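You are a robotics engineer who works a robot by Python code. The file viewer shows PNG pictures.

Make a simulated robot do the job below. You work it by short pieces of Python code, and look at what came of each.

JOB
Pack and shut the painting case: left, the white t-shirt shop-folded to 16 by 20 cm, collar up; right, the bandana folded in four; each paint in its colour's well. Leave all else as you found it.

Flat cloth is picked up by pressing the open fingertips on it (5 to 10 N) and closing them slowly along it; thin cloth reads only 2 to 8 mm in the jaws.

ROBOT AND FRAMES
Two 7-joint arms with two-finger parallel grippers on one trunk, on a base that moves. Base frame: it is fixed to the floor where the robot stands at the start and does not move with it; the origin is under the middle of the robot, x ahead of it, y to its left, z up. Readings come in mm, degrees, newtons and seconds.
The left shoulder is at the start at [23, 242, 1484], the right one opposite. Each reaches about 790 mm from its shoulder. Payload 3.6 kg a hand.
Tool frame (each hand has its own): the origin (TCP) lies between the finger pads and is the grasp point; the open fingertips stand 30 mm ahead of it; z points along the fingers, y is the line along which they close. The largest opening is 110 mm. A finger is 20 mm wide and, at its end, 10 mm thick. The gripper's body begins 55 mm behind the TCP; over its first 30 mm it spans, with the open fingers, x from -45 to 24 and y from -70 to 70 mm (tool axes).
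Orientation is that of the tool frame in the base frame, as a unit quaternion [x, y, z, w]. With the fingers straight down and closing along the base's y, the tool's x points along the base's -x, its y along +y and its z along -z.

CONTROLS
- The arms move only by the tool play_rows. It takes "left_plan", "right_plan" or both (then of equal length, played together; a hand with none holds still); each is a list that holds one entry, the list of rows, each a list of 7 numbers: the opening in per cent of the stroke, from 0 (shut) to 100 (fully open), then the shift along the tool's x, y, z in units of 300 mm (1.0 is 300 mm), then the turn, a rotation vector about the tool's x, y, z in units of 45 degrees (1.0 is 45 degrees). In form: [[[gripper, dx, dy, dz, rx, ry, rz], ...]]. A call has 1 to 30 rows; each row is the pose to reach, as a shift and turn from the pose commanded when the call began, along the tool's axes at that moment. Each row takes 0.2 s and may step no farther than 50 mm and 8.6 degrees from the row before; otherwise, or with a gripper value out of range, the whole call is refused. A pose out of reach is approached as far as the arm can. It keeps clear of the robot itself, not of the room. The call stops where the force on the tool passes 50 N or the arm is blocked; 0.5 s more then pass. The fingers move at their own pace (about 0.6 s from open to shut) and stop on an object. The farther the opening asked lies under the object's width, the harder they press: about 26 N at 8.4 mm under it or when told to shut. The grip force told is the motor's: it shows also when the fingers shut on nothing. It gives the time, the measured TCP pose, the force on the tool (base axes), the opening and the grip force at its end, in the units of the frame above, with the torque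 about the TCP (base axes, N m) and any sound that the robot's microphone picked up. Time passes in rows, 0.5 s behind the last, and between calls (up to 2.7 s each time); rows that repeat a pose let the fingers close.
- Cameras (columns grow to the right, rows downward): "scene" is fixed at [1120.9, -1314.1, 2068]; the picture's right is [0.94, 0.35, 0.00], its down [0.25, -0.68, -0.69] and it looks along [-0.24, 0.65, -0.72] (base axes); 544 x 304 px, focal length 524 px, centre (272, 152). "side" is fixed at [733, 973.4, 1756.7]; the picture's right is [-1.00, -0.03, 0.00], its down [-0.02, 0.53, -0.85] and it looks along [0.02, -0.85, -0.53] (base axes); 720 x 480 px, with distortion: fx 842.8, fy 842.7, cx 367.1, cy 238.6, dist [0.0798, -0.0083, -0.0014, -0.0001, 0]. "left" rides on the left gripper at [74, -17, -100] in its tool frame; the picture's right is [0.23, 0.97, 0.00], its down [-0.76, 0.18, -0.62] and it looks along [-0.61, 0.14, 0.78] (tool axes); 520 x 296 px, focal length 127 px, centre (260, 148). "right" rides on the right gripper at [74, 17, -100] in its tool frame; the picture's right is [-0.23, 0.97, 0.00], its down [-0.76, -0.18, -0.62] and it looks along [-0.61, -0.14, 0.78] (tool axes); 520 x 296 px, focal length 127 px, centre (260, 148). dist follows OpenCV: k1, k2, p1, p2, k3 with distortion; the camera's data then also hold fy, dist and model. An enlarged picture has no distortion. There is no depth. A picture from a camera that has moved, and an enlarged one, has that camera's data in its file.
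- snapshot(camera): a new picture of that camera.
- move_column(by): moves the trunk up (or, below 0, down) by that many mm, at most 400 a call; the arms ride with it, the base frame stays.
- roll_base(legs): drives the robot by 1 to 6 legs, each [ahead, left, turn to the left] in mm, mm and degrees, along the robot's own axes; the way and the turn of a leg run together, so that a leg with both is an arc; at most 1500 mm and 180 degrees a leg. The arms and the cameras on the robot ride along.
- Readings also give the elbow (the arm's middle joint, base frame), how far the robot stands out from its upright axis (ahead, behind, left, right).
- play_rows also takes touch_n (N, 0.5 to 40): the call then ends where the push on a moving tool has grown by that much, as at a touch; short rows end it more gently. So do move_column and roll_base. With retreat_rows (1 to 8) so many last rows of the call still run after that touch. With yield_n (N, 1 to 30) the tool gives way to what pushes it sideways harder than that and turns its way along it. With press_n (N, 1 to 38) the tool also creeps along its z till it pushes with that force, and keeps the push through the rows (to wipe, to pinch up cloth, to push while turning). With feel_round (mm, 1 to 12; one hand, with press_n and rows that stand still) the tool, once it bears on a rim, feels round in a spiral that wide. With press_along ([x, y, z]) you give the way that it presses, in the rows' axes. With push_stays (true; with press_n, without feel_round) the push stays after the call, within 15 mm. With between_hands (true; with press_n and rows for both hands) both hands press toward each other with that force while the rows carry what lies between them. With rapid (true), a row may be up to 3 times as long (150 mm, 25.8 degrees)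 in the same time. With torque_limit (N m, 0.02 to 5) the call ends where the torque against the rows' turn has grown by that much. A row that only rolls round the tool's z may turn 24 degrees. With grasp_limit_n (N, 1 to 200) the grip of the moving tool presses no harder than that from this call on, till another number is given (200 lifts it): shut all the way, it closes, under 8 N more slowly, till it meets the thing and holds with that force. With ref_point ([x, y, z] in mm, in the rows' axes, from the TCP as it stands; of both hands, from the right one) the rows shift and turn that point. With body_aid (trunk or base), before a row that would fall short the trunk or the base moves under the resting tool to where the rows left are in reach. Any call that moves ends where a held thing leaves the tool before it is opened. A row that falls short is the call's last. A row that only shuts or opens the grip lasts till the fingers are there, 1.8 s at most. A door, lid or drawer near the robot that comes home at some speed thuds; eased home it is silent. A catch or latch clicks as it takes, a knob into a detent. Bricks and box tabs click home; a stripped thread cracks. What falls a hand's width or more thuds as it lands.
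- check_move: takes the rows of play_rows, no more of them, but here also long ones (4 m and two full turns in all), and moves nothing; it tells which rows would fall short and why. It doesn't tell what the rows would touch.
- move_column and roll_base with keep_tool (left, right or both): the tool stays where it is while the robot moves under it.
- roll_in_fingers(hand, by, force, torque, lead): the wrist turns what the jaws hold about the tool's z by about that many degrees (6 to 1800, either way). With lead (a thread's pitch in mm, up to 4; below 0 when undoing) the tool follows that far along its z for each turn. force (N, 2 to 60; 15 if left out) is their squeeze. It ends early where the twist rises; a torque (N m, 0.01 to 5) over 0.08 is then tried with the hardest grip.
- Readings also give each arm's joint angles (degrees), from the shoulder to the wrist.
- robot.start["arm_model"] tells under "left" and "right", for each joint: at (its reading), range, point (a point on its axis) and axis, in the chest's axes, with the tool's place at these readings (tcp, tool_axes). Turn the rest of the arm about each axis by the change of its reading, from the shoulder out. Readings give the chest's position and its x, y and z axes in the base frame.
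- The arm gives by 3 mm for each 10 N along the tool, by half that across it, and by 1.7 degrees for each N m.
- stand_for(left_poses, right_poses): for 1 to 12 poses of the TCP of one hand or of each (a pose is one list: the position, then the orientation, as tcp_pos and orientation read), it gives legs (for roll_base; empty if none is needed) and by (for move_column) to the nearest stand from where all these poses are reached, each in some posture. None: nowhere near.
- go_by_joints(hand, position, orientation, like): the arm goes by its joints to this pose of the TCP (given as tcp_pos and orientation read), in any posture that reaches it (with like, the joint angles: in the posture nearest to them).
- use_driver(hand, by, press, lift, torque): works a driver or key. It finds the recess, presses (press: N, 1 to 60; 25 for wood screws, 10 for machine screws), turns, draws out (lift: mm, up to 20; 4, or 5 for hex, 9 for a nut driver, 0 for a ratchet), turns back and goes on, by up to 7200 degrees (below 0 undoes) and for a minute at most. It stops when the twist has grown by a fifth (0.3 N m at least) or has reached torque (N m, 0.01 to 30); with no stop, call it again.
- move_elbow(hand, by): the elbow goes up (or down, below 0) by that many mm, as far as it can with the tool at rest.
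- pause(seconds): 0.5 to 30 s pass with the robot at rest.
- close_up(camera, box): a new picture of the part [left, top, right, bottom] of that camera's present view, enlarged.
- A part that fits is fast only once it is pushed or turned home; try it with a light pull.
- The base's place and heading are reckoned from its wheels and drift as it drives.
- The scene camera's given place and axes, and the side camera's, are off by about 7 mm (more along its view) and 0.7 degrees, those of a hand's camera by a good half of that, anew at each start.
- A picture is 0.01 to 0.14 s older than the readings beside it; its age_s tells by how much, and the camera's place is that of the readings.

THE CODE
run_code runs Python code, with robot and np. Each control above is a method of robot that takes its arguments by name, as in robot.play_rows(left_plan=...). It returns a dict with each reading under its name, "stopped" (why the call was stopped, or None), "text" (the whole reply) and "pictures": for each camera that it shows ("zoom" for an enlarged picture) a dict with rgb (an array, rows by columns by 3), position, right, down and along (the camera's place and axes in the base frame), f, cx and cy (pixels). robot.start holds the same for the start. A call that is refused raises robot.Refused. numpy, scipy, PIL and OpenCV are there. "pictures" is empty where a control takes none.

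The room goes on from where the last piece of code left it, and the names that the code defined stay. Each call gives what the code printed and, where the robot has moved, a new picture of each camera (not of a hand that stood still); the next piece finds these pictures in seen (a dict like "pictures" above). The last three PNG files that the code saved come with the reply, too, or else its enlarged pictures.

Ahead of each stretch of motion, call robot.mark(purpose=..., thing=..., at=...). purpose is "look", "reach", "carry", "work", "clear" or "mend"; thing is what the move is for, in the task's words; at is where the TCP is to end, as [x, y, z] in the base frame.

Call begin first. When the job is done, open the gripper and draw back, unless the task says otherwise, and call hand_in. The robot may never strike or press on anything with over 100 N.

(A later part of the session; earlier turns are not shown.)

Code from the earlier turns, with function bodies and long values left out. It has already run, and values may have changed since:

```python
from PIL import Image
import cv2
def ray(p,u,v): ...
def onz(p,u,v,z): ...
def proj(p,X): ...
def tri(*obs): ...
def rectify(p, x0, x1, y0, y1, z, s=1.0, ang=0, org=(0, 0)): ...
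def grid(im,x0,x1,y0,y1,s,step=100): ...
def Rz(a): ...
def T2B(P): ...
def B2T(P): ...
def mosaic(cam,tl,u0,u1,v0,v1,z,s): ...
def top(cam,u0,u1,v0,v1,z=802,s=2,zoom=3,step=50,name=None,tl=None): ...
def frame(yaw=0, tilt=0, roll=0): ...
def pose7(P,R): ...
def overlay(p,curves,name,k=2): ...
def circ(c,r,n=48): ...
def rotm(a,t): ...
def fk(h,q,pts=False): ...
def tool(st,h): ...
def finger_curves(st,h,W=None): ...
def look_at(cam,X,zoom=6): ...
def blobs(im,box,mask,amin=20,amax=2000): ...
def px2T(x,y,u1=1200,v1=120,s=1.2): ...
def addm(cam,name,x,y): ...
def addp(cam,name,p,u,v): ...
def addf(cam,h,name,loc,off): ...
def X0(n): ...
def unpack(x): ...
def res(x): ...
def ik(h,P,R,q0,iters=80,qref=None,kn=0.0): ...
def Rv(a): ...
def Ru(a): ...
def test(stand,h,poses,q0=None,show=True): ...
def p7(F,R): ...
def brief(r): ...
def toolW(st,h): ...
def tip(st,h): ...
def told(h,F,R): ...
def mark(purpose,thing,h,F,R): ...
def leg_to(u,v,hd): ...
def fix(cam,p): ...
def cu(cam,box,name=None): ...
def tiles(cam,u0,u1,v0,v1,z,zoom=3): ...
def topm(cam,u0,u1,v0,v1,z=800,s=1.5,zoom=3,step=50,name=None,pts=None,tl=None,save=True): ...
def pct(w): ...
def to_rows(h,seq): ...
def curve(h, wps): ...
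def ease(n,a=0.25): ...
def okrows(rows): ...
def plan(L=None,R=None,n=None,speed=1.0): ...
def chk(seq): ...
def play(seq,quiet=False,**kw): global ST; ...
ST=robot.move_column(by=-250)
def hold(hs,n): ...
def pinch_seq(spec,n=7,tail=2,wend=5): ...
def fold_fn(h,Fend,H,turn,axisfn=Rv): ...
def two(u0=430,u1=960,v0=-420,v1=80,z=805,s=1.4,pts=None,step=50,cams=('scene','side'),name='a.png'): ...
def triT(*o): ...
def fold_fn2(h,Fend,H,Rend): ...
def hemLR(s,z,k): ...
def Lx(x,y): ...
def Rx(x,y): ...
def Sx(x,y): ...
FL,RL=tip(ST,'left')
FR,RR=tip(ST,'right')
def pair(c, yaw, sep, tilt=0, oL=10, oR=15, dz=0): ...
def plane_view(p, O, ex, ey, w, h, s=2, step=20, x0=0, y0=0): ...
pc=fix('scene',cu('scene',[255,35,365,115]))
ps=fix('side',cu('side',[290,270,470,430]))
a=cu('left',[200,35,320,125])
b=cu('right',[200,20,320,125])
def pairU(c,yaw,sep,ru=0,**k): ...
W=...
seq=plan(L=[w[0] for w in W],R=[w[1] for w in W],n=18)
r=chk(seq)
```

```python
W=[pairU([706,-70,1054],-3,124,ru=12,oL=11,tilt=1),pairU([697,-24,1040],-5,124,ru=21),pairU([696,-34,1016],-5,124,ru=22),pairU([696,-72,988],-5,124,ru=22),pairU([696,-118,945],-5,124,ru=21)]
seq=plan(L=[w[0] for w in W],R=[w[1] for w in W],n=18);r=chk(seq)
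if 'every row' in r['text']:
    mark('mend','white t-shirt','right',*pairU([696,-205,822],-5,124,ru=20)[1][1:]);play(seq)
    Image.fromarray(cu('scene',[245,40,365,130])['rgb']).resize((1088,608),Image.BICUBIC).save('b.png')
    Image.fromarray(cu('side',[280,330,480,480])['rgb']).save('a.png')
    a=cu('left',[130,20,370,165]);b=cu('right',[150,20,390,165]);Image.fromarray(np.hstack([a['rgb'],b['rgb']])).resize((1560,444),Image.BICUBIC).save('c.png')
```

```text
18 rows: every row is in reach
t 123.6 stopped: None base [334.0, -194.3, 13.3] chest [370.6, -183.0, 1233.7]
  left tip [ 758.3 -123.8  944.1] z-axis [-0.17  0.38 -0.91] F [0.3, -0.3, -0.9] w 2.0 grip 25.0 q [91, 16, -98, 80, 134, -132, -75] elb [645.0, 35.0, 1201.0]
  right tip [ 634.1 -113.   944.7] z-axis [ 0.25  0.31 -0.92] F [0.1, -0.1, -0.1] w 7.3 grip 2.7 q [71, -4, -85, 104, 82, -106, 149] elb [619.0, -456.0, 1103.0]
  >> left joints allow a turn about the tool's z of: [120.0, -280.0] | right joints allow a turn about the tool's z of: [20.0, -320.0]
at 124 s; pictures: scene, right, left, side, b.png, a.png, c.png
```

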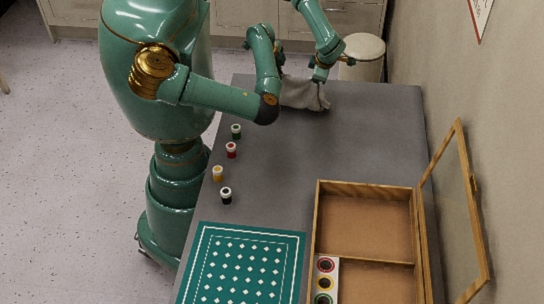

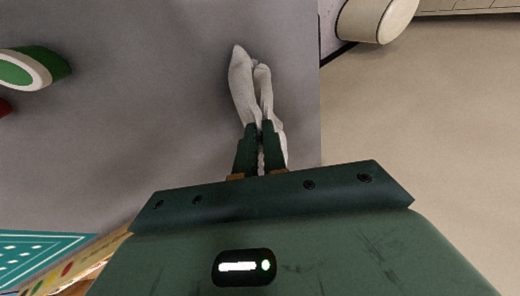

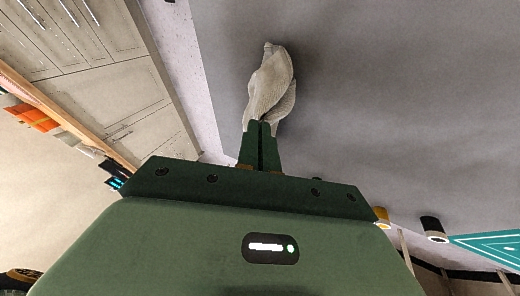

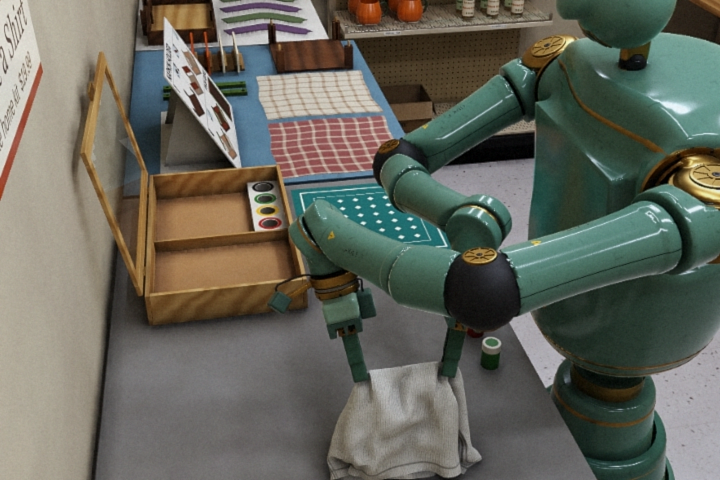

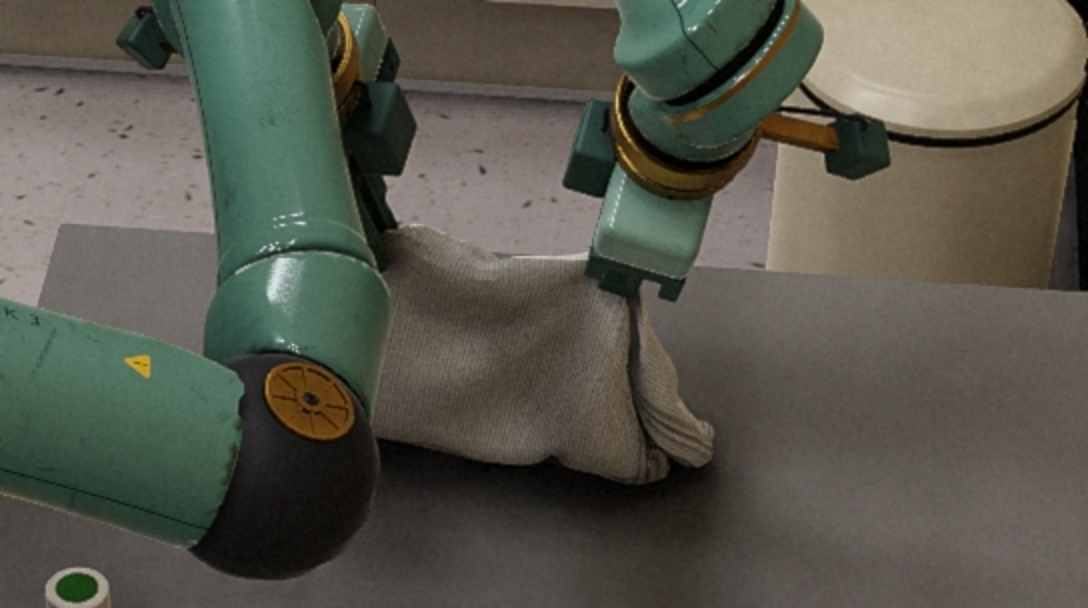

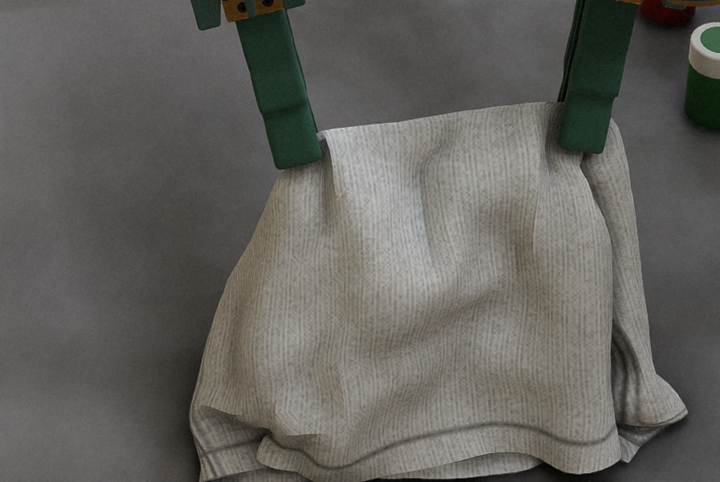

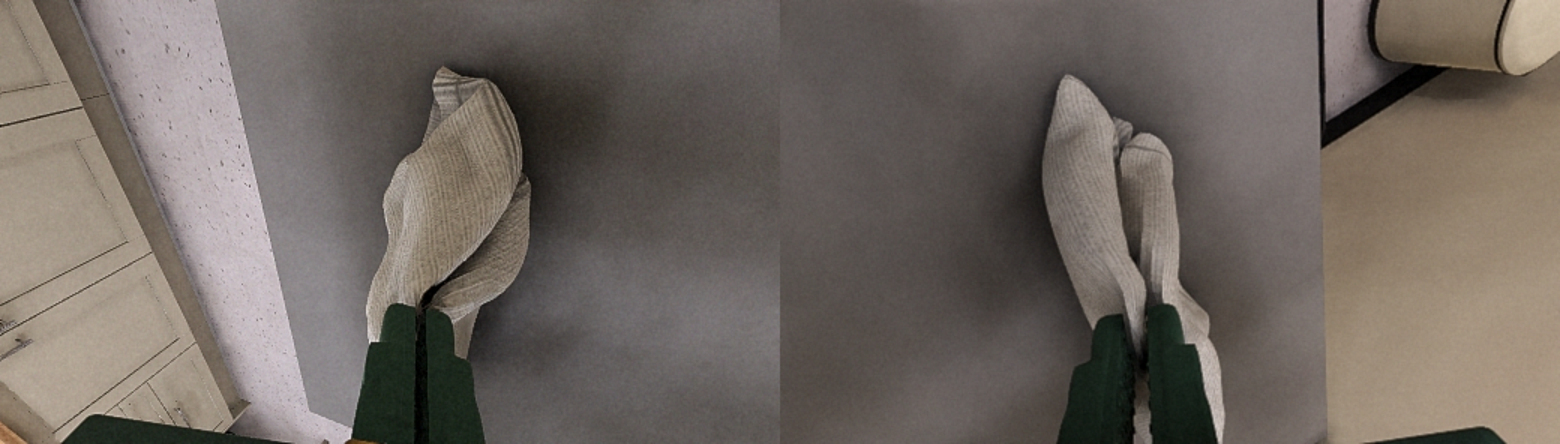

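```python
W=[pairU([696,-170,890],-5,124,ru=19),pairU([696,-205,842],-5,124,ru=16),pairU([696,-218,818],-5,124,ru=14)]
seq=plan(L=[w[0] for w in W],R=[w[1] for w in W],n=8)
for h in seq:
    w,F,R=seq[h][-1];z=B2T(R[:,2]);o=1 if h=='left' else -1
    seq[h]+=[(14,F,R),(26,F+[0,-2,2],R),(28,F-z*14,R),(28,F-z*40+[o*2,0,0],R),(28,F-z*70+[o*6,14,4],R),(28,F-z*85+[o*10,40,6],R)]
r=chk(seq)
if 'every row' in r['text']:
    play(seq)
    two(u0=560,u1=860,v0=-280,v1=60,z=818,s=2,step=20,name='a.png')
    Image.fromarray(cu('scene',[255,75,345,140])['rgb']).resize((1088,608),Image.BICUBIC).save('b.png')
    a=cu('left',[90,20,330,165]);b=cu('right',[190,20,430,165]);Image.fromarray(np.hstack([a['rgb'],b['rgb']])).resize((1560,444),Image.BICUBIC).save('c.png')
```

```text
14 rows: every row is in reach
t 132.4 stopped: None base [334.0, -194.3, 13.3] chest [370.6, -183.3, 1233.6]
  left tip [ 782.3 -205.5  904.9] z-axis [-0.17  0.27 -0.95] F [0.5, -0.5, -0.6] w 28.6 grip 0.0 q [82, 3, -90, 61, 123, -127, -85] elb [643.0, -37.0, 1157.0]
  right tip [ 602.9 -188.7  905.1] z-axis [ 0.26  0.19 -0.95] F [0.0, -0.1, -0.2] w 27.7 grip 0.1 q [69, 5, -92, 117, 83, -114, 158] elb [616.0, -503.0, 1088.0]
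  >> left joints allow a turn about the tool's z of: [100.0, -290.0] | right joints allow a turn about the tool's z of: [10.0, -330.0]
at 132 s; pictures: scene, right, left, side, a.png, b.png, c.png
```

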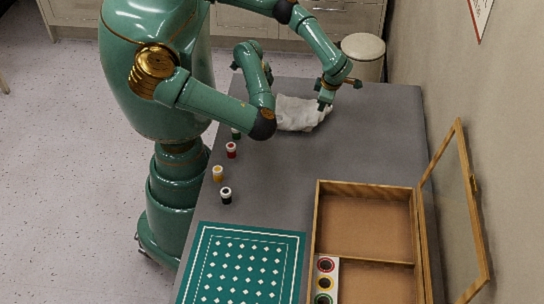

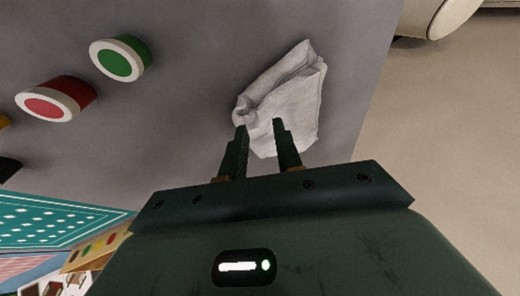

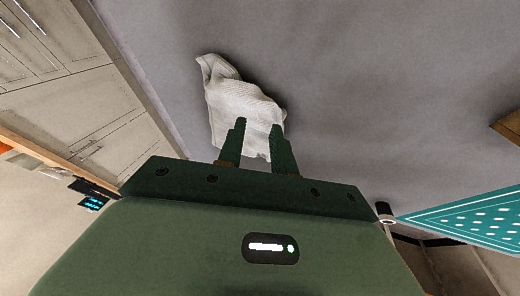

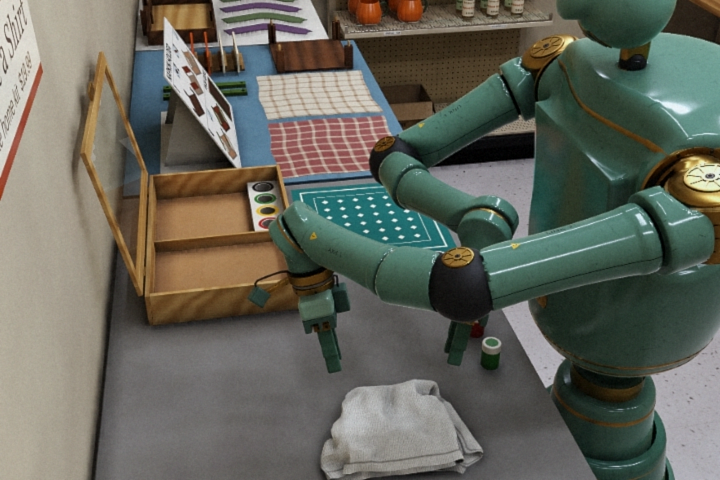

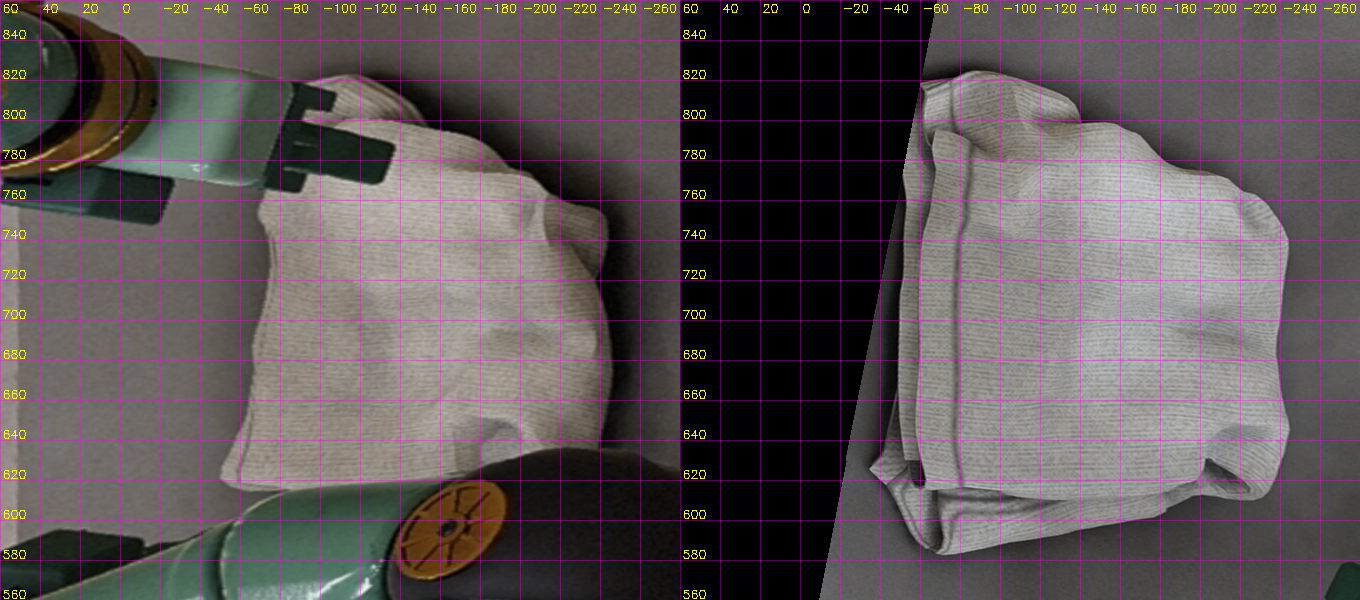

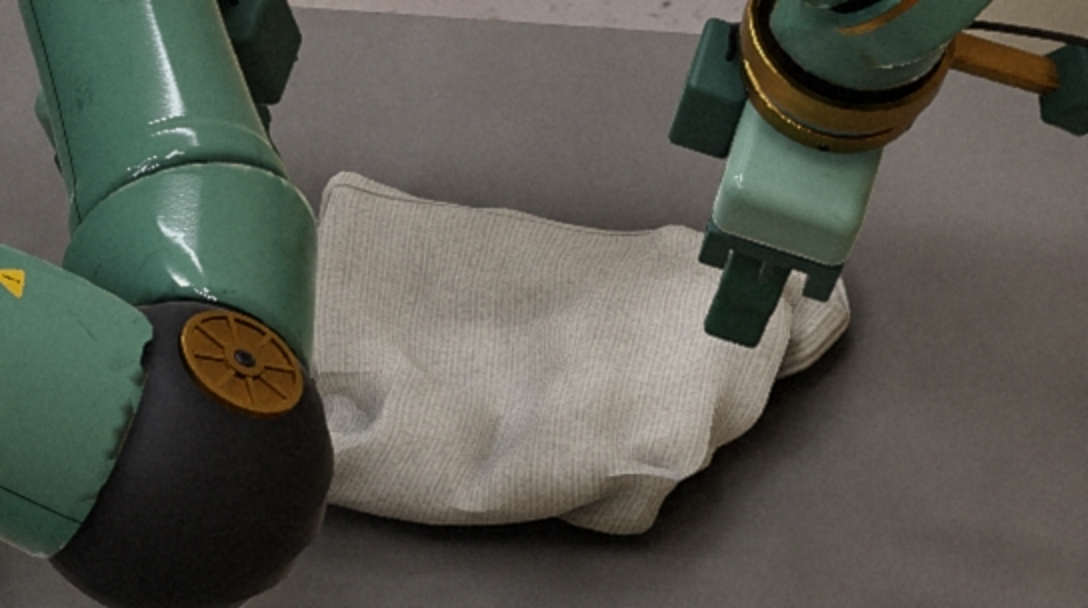

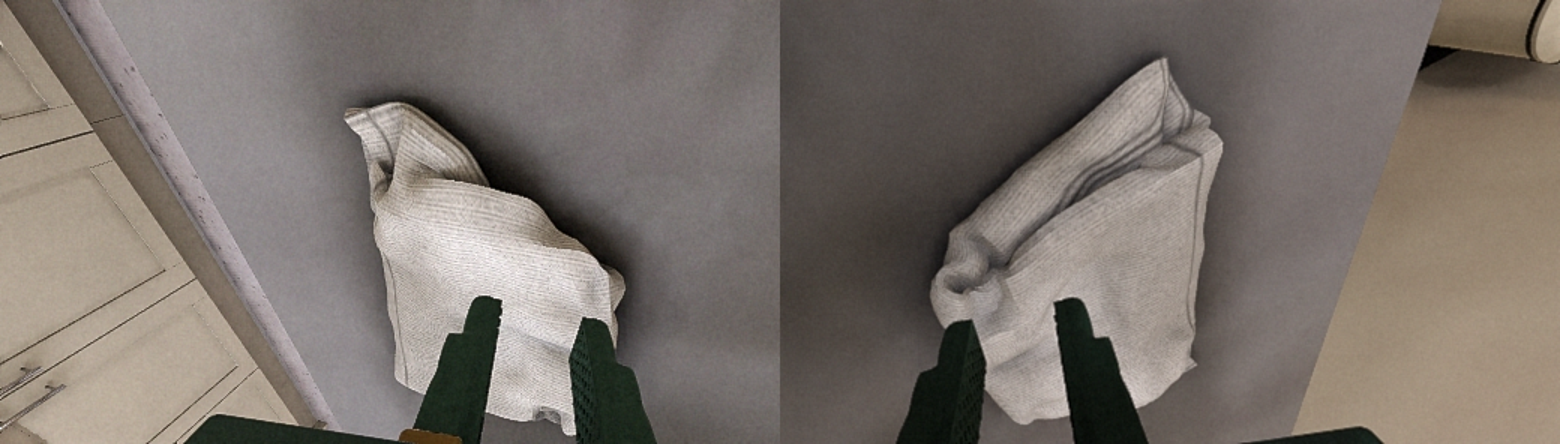

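```python
brief(ST)
ps1=fix('side',cu('side',[305,400,425,480]));ps2=fix('side',cu('side',[385,400,505,480]))
Image.fromarray(np.hstack([ps1['rgb'],ps2['rgb']])).save('a.png')
pl=fix('left',cu('left',[175,40,285,120]));pr=fix('right',cu('right',[260,25,370,105]))
Image.fromarray(np.hstack([pl['rgb'],pr['rgb']])).resize((1560,444),Image.BICUBIC).save('c.png')
```

```text
t 132.4 stopped: None base [334.0, -194.3, 13.3] chest [370.6, -183.3, 1233.6]
  left tip [ 782.3 -205.5  904.9] z-axis [-0.17  0.27 -0.95] F [0.5, -0.5, -0.6] w 28.6 grip 0.0 q [82, 3, -90, 61, 123, -127, -85] elb [643.0, -37.0, 1157.0]
  right tip [ 602.9 -188.7  905.1] z-axis [ 0.26  0.19 -0.95] F [0.0, -0.1, -0.2] w 27.7 grip 0.1 q [69, 5, -92, 117, 83, -114, 158] elb [616.0, -503.0, 1088.0]
  >> left joints allow a turn about the tool's z of: [100.0, -290.0] | right joints allow a turn about the tool's z of: [10.0, -330.0]
at 132 s; pictures: a.png, c.png
```

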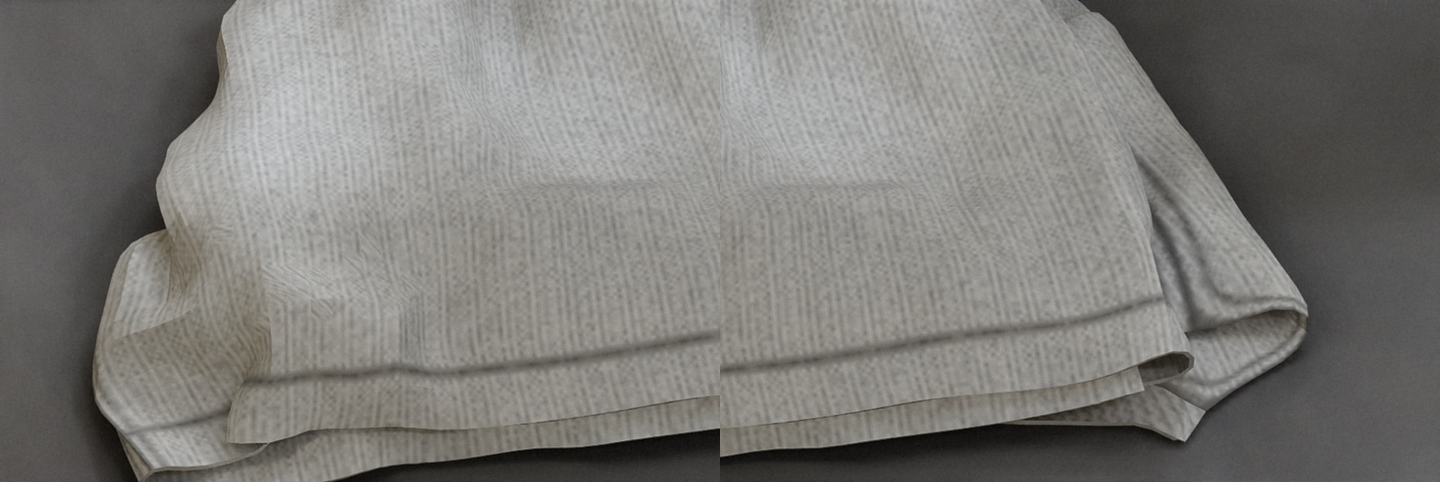

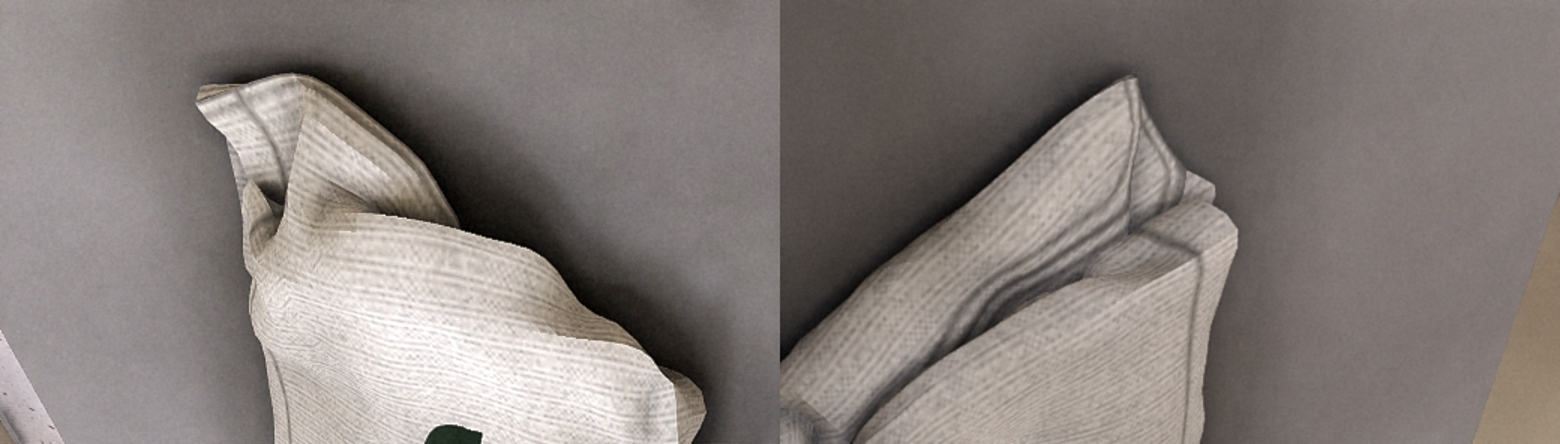

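```python
print('far seam corner',triT((ps1,150,474),(pl,197/1.5,100/1.5)))
print('far pleat tip',triT((ps1,227,443),(pl,249/1.5,180/1.5)))
print('near hem crease',triT((ps2,1193-720,360),(pr,(1235-780)/1.5,230/1.5)))
print('near hem crease stitch',triT((ps2,1165-720,298),(pr,(1199-780)/1.5,254/1.5)))
print('near shoulder',triT((ps2,1306-720,320),(pr,(1132-780)/1.5,76/1.5)))
print('near neck',triT((ps2,1185-720,440),(pr,(1214-780)/1.5,186/1.5)))
```

```text
far seam corner (array([814.7, -68.8, 810. ]), [0.4, 0.4])
far pleat tip (array([794.3, -77.5, 807.1]), [0.3, 0.3])
near hem crease (array([621.7, -52.9, 828. ]), [3.4, 3.4])
near hem crease stitch (array([622. , -67.7, 832.7]), [0.7, 0.7])
near shoulder (array([581.9, -72. , 812.1]), [0.1, 0.1])
near neck (array([621.9, -46.1, 806. ]), [0.8, 0.8])
at 132 s; pictures: none, as the robot has not moved
```

```python
RLs=Ru(-35)@frame(-90);RRs=Rv(15)@Ru(16)@frame(85)
gl=np.array([816,-82,807.]);gr=np.array([623,-67,824.])
zl=B2T(RLs[:,2]);zr=B2T(RRs[:,2])
seq=plan(L=[(26,[812,-100,885],Ru(-12)@frame(-125,4)),(26,gl-zl*40,RLs),(26,gl-zl*10,RLs)],R=[(30,[610,-110,885],Rv(15)@Ru(15)@frame(60)),(30,gr-zr*35,RRs),(30,gr-zr*14,RRs)])
r=chk(seq)
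RLe=Rv(22)@Ru(-22)@frame(-90);RRe=Rv(10)@Ru(48)@frame(90)
r2=chk({'left':[(26,gl,RLs),(0,[825,-235,950],Rv(10)@Ru(-28)@frame(-90)),(0,[830,-400,818],RLe)],'right':[(30,gr,RRs),(0,[625,-235,955],Rv(14)@Ru(32)@frame(88)),(0,[628,-400,826],RRe)]})
if 'every row' in r['text']:
    mark('mend','white t-shirt','left',gl,RLs);play(seq)
    a=cu('left',[190,60,330,160]);b=cu('right',[190,75,330,175]);Image.fromarray(np.hstack([a['rgb'],b['rgb']])).resize((1560,444),Image.BICUBIC).save('c.png')
    Image.fromarray(cu('scene',[255,75,345,140])['rgb']).resize((1088,608),Image.BICUBIC).save('b.png')
```

```text
18 rows: every row is in reach
3 rows: every row is in reach
t 136.4 stopped: None base [334.0, -194.3, 13.3] chest [370.5, -183.0, 1233.7]
  left tip [815.5 -76.  814.7] z-axis [ 0.   -0.58 -0.82] F [-0.1, -0.4, 0.8] w 25.5 grip 0.2 q [59, 38, -69, 67, 121, -74, -55] elb [552.0, 150.0, 1081.0]
  right tip [619.6 -71.  835.5] z-axis [ 0.25  0.27 -0.93] F [-0.1, -0.2, 0.1] w 30.8 grip 0.1 q [67, -12, -100, 86, 69, -87, 43] elb [596.0, -410.0, 1081.0]
  >> left joints allow a turn about the tool's z of: [120.0, -250.0] | right joints allow a turn about the tool's z of: [140.0, -220.0]
at 136 s; pictures: scene, right, left, side, c.png, b.png
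```

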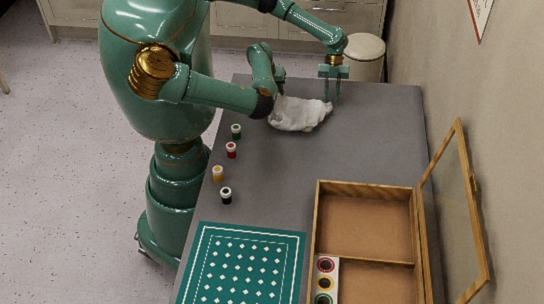

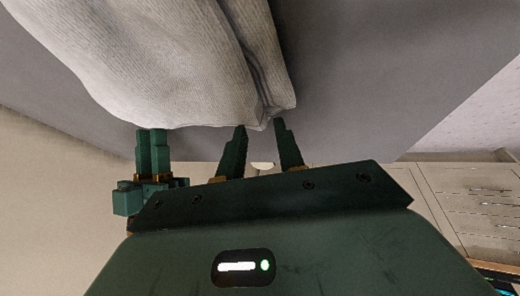

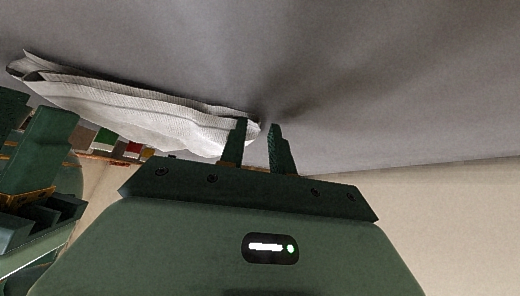

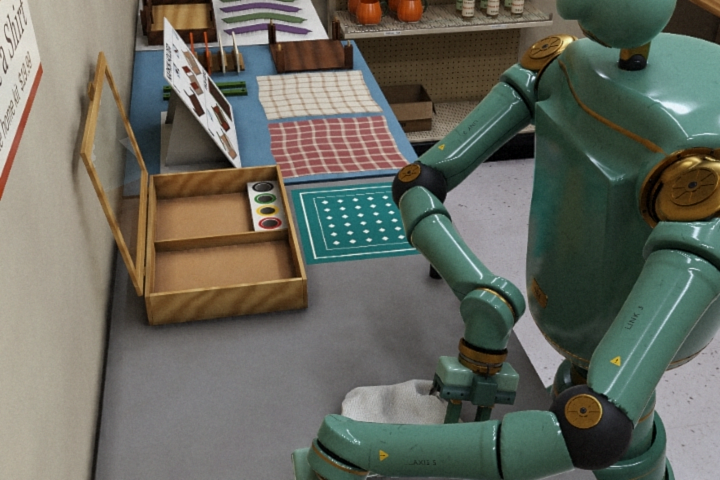

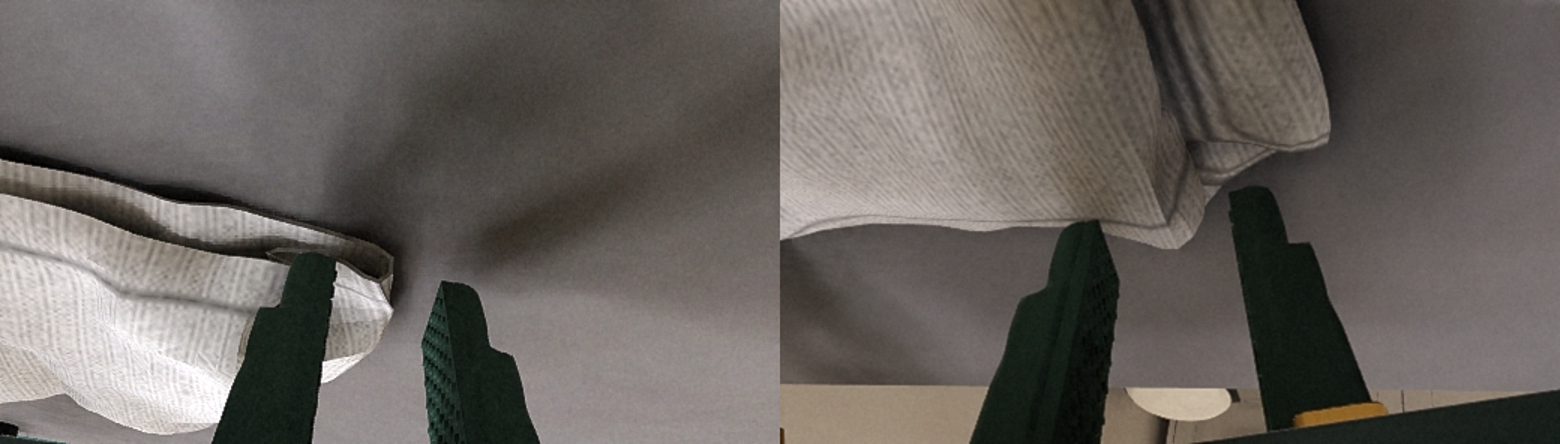

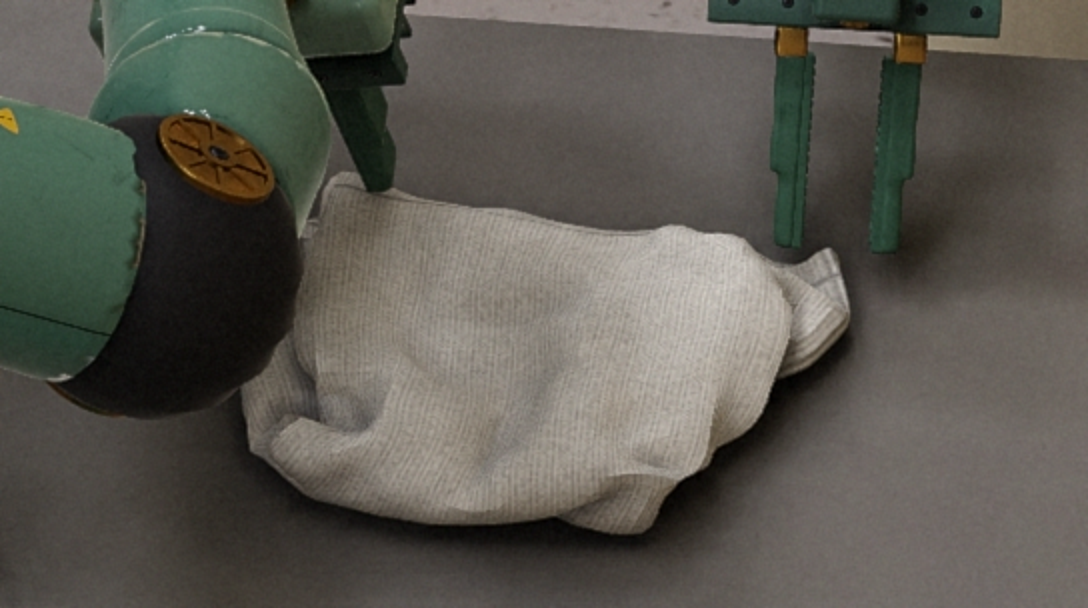

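```python
gl=np.array([817,-82,807.]);gr=np.array([624,-67,823.])
seq=plan(L=[(26,gl,RLs)],R=[(30,gr,RRs)],n=3)
ks=[0,.25,.5,.75,1,1]
seq['left']+=[(26*(1-k),gl+[-3*k,0,-.5],RLs) for k in ks];seq['right']+=[(30*(1-k),gr+[0,0,-1.5*k],RRs) for k in ks]
play(seq)
a=cu('left',[190,60,330,160]);b=cu('right',[190,75,330,175]);Image.fromarray(np.hstack([a['rgb'],b['rgb']])).resize((1560,444),Image.BICUBIC).save('c.png')
```

```text
t 144.8 stopped: None base [334.0, -194.3, 13.3] chest [370.5, -182.9, 1233.6]
  left tip [814.5 -82.7 806.6] z-axis [ 0.01 -0.58 -0.82] F [0.0, -0.2, 1.1] w 2.0 grip 26.1 q [58, 38, -69, 67, 119, -73, -56] elb [552.0, 146.0, 1076.0]
  right tip [623.7 -67.3 822. ] z-axis [ 0.25  0.27 -0.93] F [0.0, -0.4, -0.1] w 2.2 grip 19.3 q [66, -13, -101, 82, 67, -84, 41] elb [590.0, -407.0, 1075.0]
  >> left joints allow a turn about the tool's z of: [120.0, -250.0] | right joints allow a turn about the tool's z of: [140.0, -220.0]
at 145 s; pictures: scene, right, left, side, c.png
```

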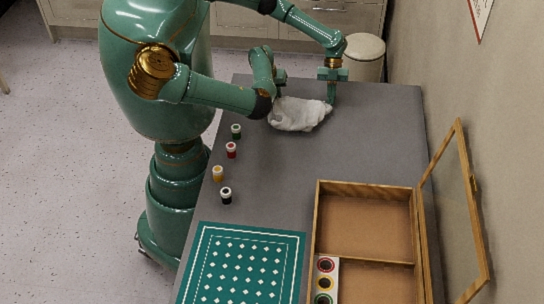

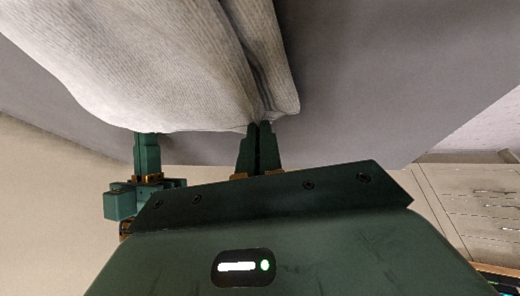

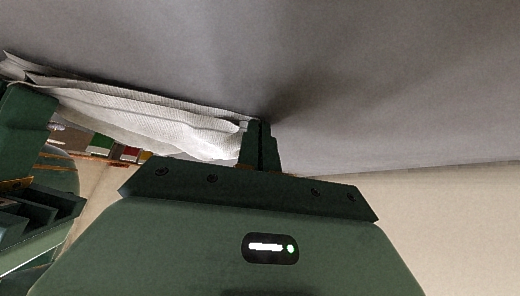

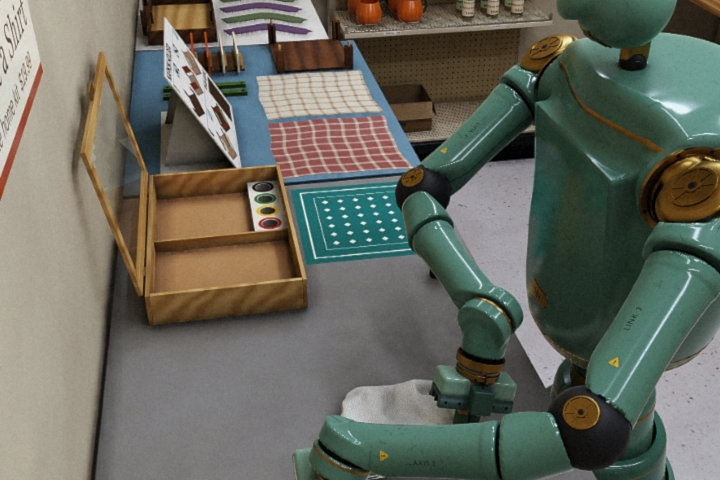

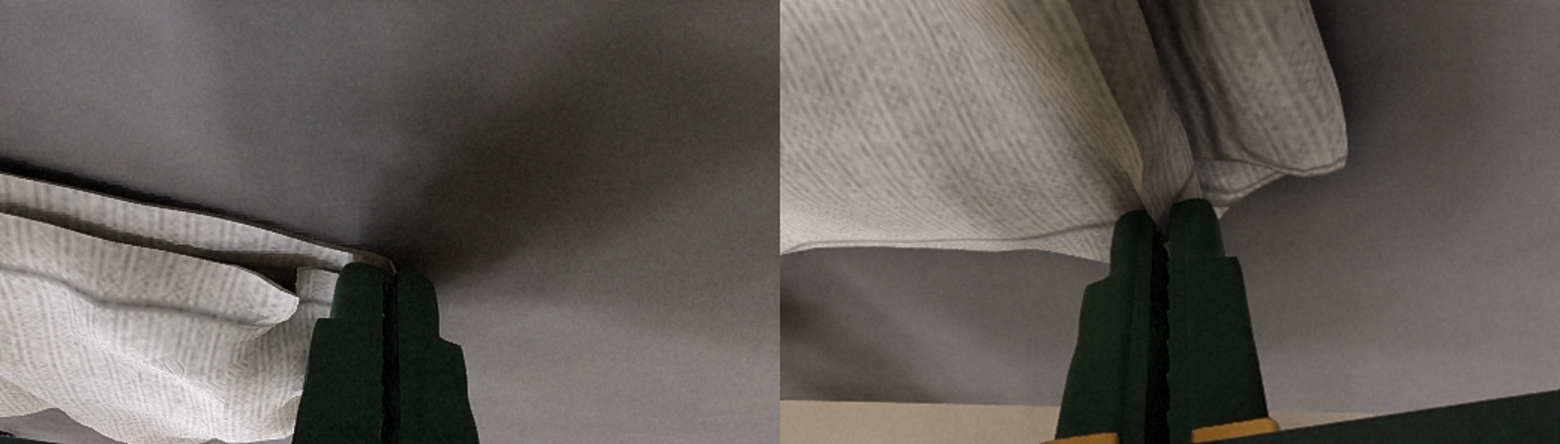

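```python
RLm=Rv(10)@Ru(-28)@frame(-90);RRm=Rv(14)@Ru(32)@frame(88)
seq=plan(L=[(0,[816,-100,870],Rv(2)@Ru(-34)@frame(-90)),(0,[821,-165,935],Rv(6)@Ru(-31)@frame(-90)),(0,[826,-250,952],RLm)],R=[(0,[622,-92,880],Rv(15)@Ru(20)@frame(86)),(0,[621,-160,940],Rv(15)@Ru(26)@frame(87)),(0,[621,-248,955],RRm)],n=10)
r=chk(seq)
if 'every row' in r['text']:
    mark('mend','white t-shirt','left',[830,-400,818],RLe);play(seq)
    Image.fromarray(cu('scene',[250,75,360,150])['rgb']).resize((1088,608),Image.BICUBIC).save('b.png')
    Image.fromarray(cu('side',[280,320,500,480])['rgb']).save('a.png')
    a=cu('left',[40,0,340,170]);b=cu('right',[100,40,340,175]);Image.fromarray(np.hstack([a['rgb'],b['rgb']])).resize((1560,444),Image.BICUBIC).save('c.png')
```

```text
10 rows: every row is in reach
t 147.3 stopped: None base [334.0, -194.3, 13.3] chest [370.8, -182.8, 1233.0]
  left tip [ 825.2 -250.9  951.9] z-axis [ 0.15 -0.47 -0.87] F [-0.3, -0.3, 1.1] w 2.0 grip 25.3 q [78, 26, -80, 88, 101, -74, -13] elb [620.0, 88.0, 1146.0]
  right tip [ 620.3 -247.5  955.1] z-axis [ 0.21  0.52 -0.82] F [0.2, -0.2, -0.1] w 2.2 grip 19.7 q [74, 32, -89, 134, 72, -79, 34] elb [596.0, -646.0, 1123.0]
  >> left joints allow a turn about the tool's z of: [160.0, -190.0] | right joints allow a turn about the tool's z of: [140.0, -290.0]
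at 148 s; pictures: scene, right, left, side, b.png, a.png, c.png
```

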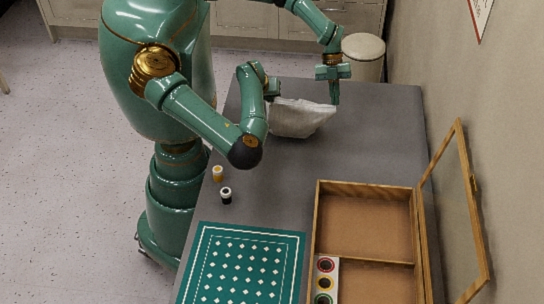

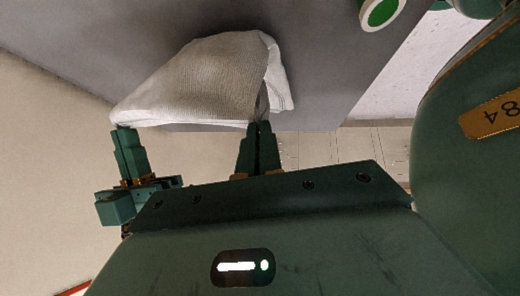

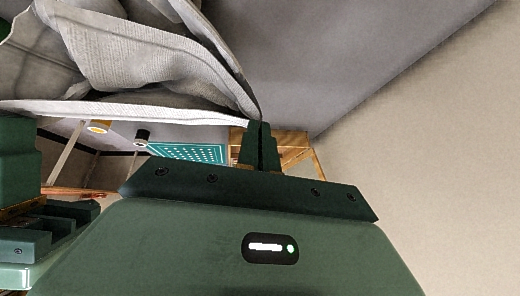

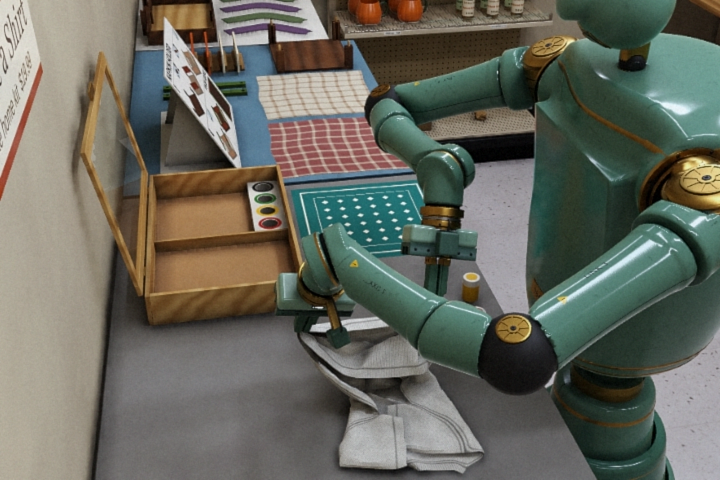

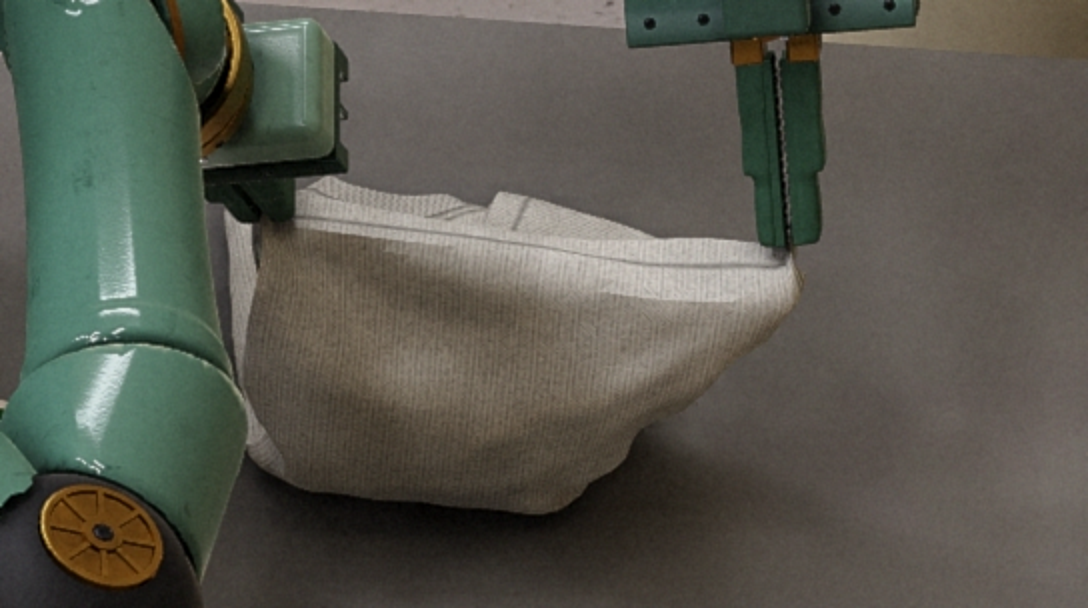

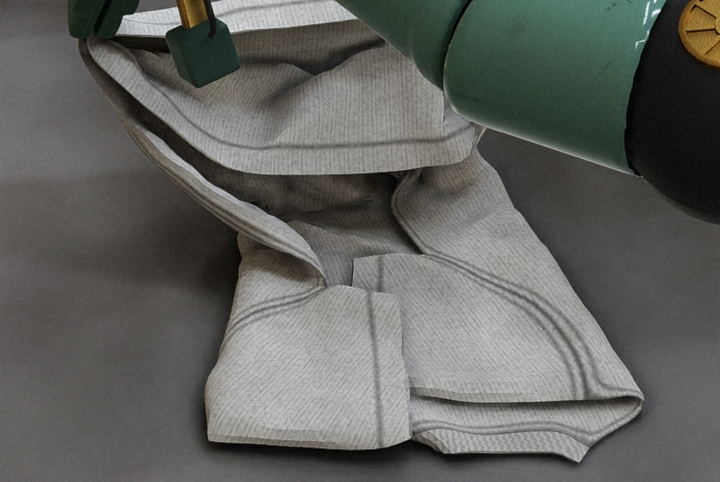

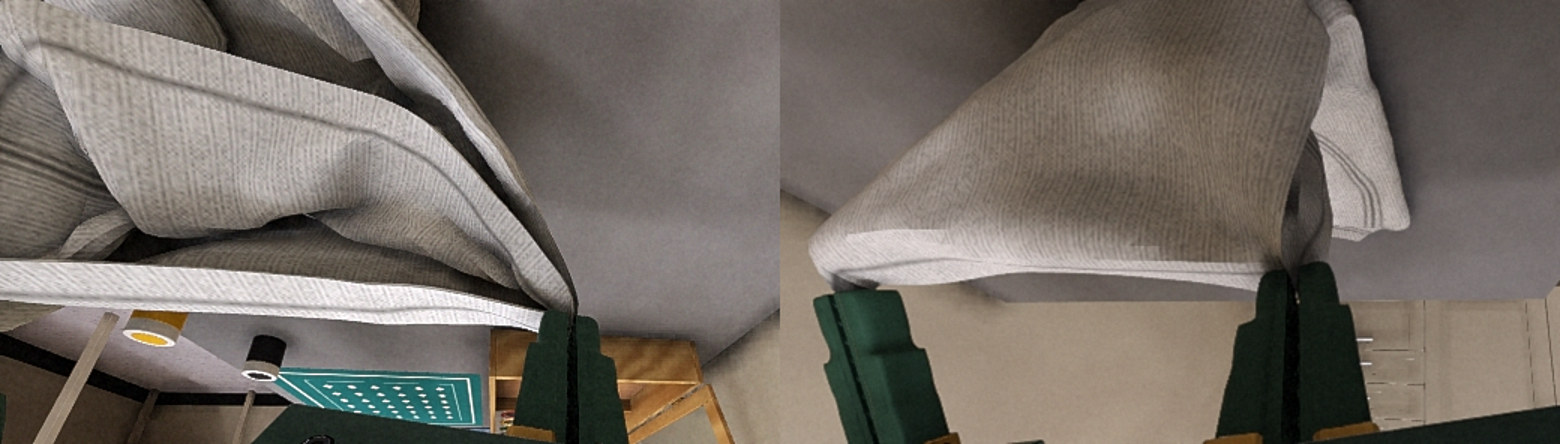

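```python
seq=plan(L=[(0,[830,-330,915],Rv(17)@Ru(-24)@frame(-90)),(0,[833,-385,860],Rv(21)@Ru(-21)@frame(-90)),(0,[833,-408,820],RLe)],R=[(0,[622,-328,920],Rv(12)@Ru(40)@frame(89)),(0,[622,-383,866],Rv(11)@Ru(45)@frame(90)),(0,[622,-406,826],RRe)],n=10)
r=chk(seq)
if 'every row' in r['text']:
    play(seq)
    two(u0=520,u1=880,v0=-460,v1=0,z=808,s=1.7,step=20,name='a.png')
    Image.fromarray(cu('side',[260,300,500,480])['rgb']).save('b.png')
    a=cu('left',[40,0,340,170]);b=cu('right',[100,40,340,175]);Image.fromarray(np.hstack([a['rgb'],b['rgb']])).resize((1560,444),Image.BICUBIC).save('c.png')
```

```text
10 rows: every row is in reach
t 150.8 stopped: None base [334.0, -194.3, 13.3] chest [370.7, -183.4, 1233.2]
  left tip [ 832.3 -408.   820.2] z-axis [ 0.34 -0.37 -0.86] F [-0.9, 0.4, 1.7] w 2.0 grip 25.8 q [68, -6, -89, 55, 68, -57, -9] elb [609.0, -86.0, 1085.0]
  right tip [ 622.1 -406.4  825.6] z-axis [ 0.12  0.74 -0.66] F [0.4, 0.0, -0.1] w 2.2 grip 19.5 q [55, 64, -95, 116, 100, -24, -60] elb [458.0, -773.0, 1123.0]
  >> left joints allow a turn about the tool's z of: [170.0, -200.0] | right joints allow a turn about the tool's z of: [290.0, -110.0]
at 151 s; pictures: scene, right, left, side, a.png, b.png, c.png
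```

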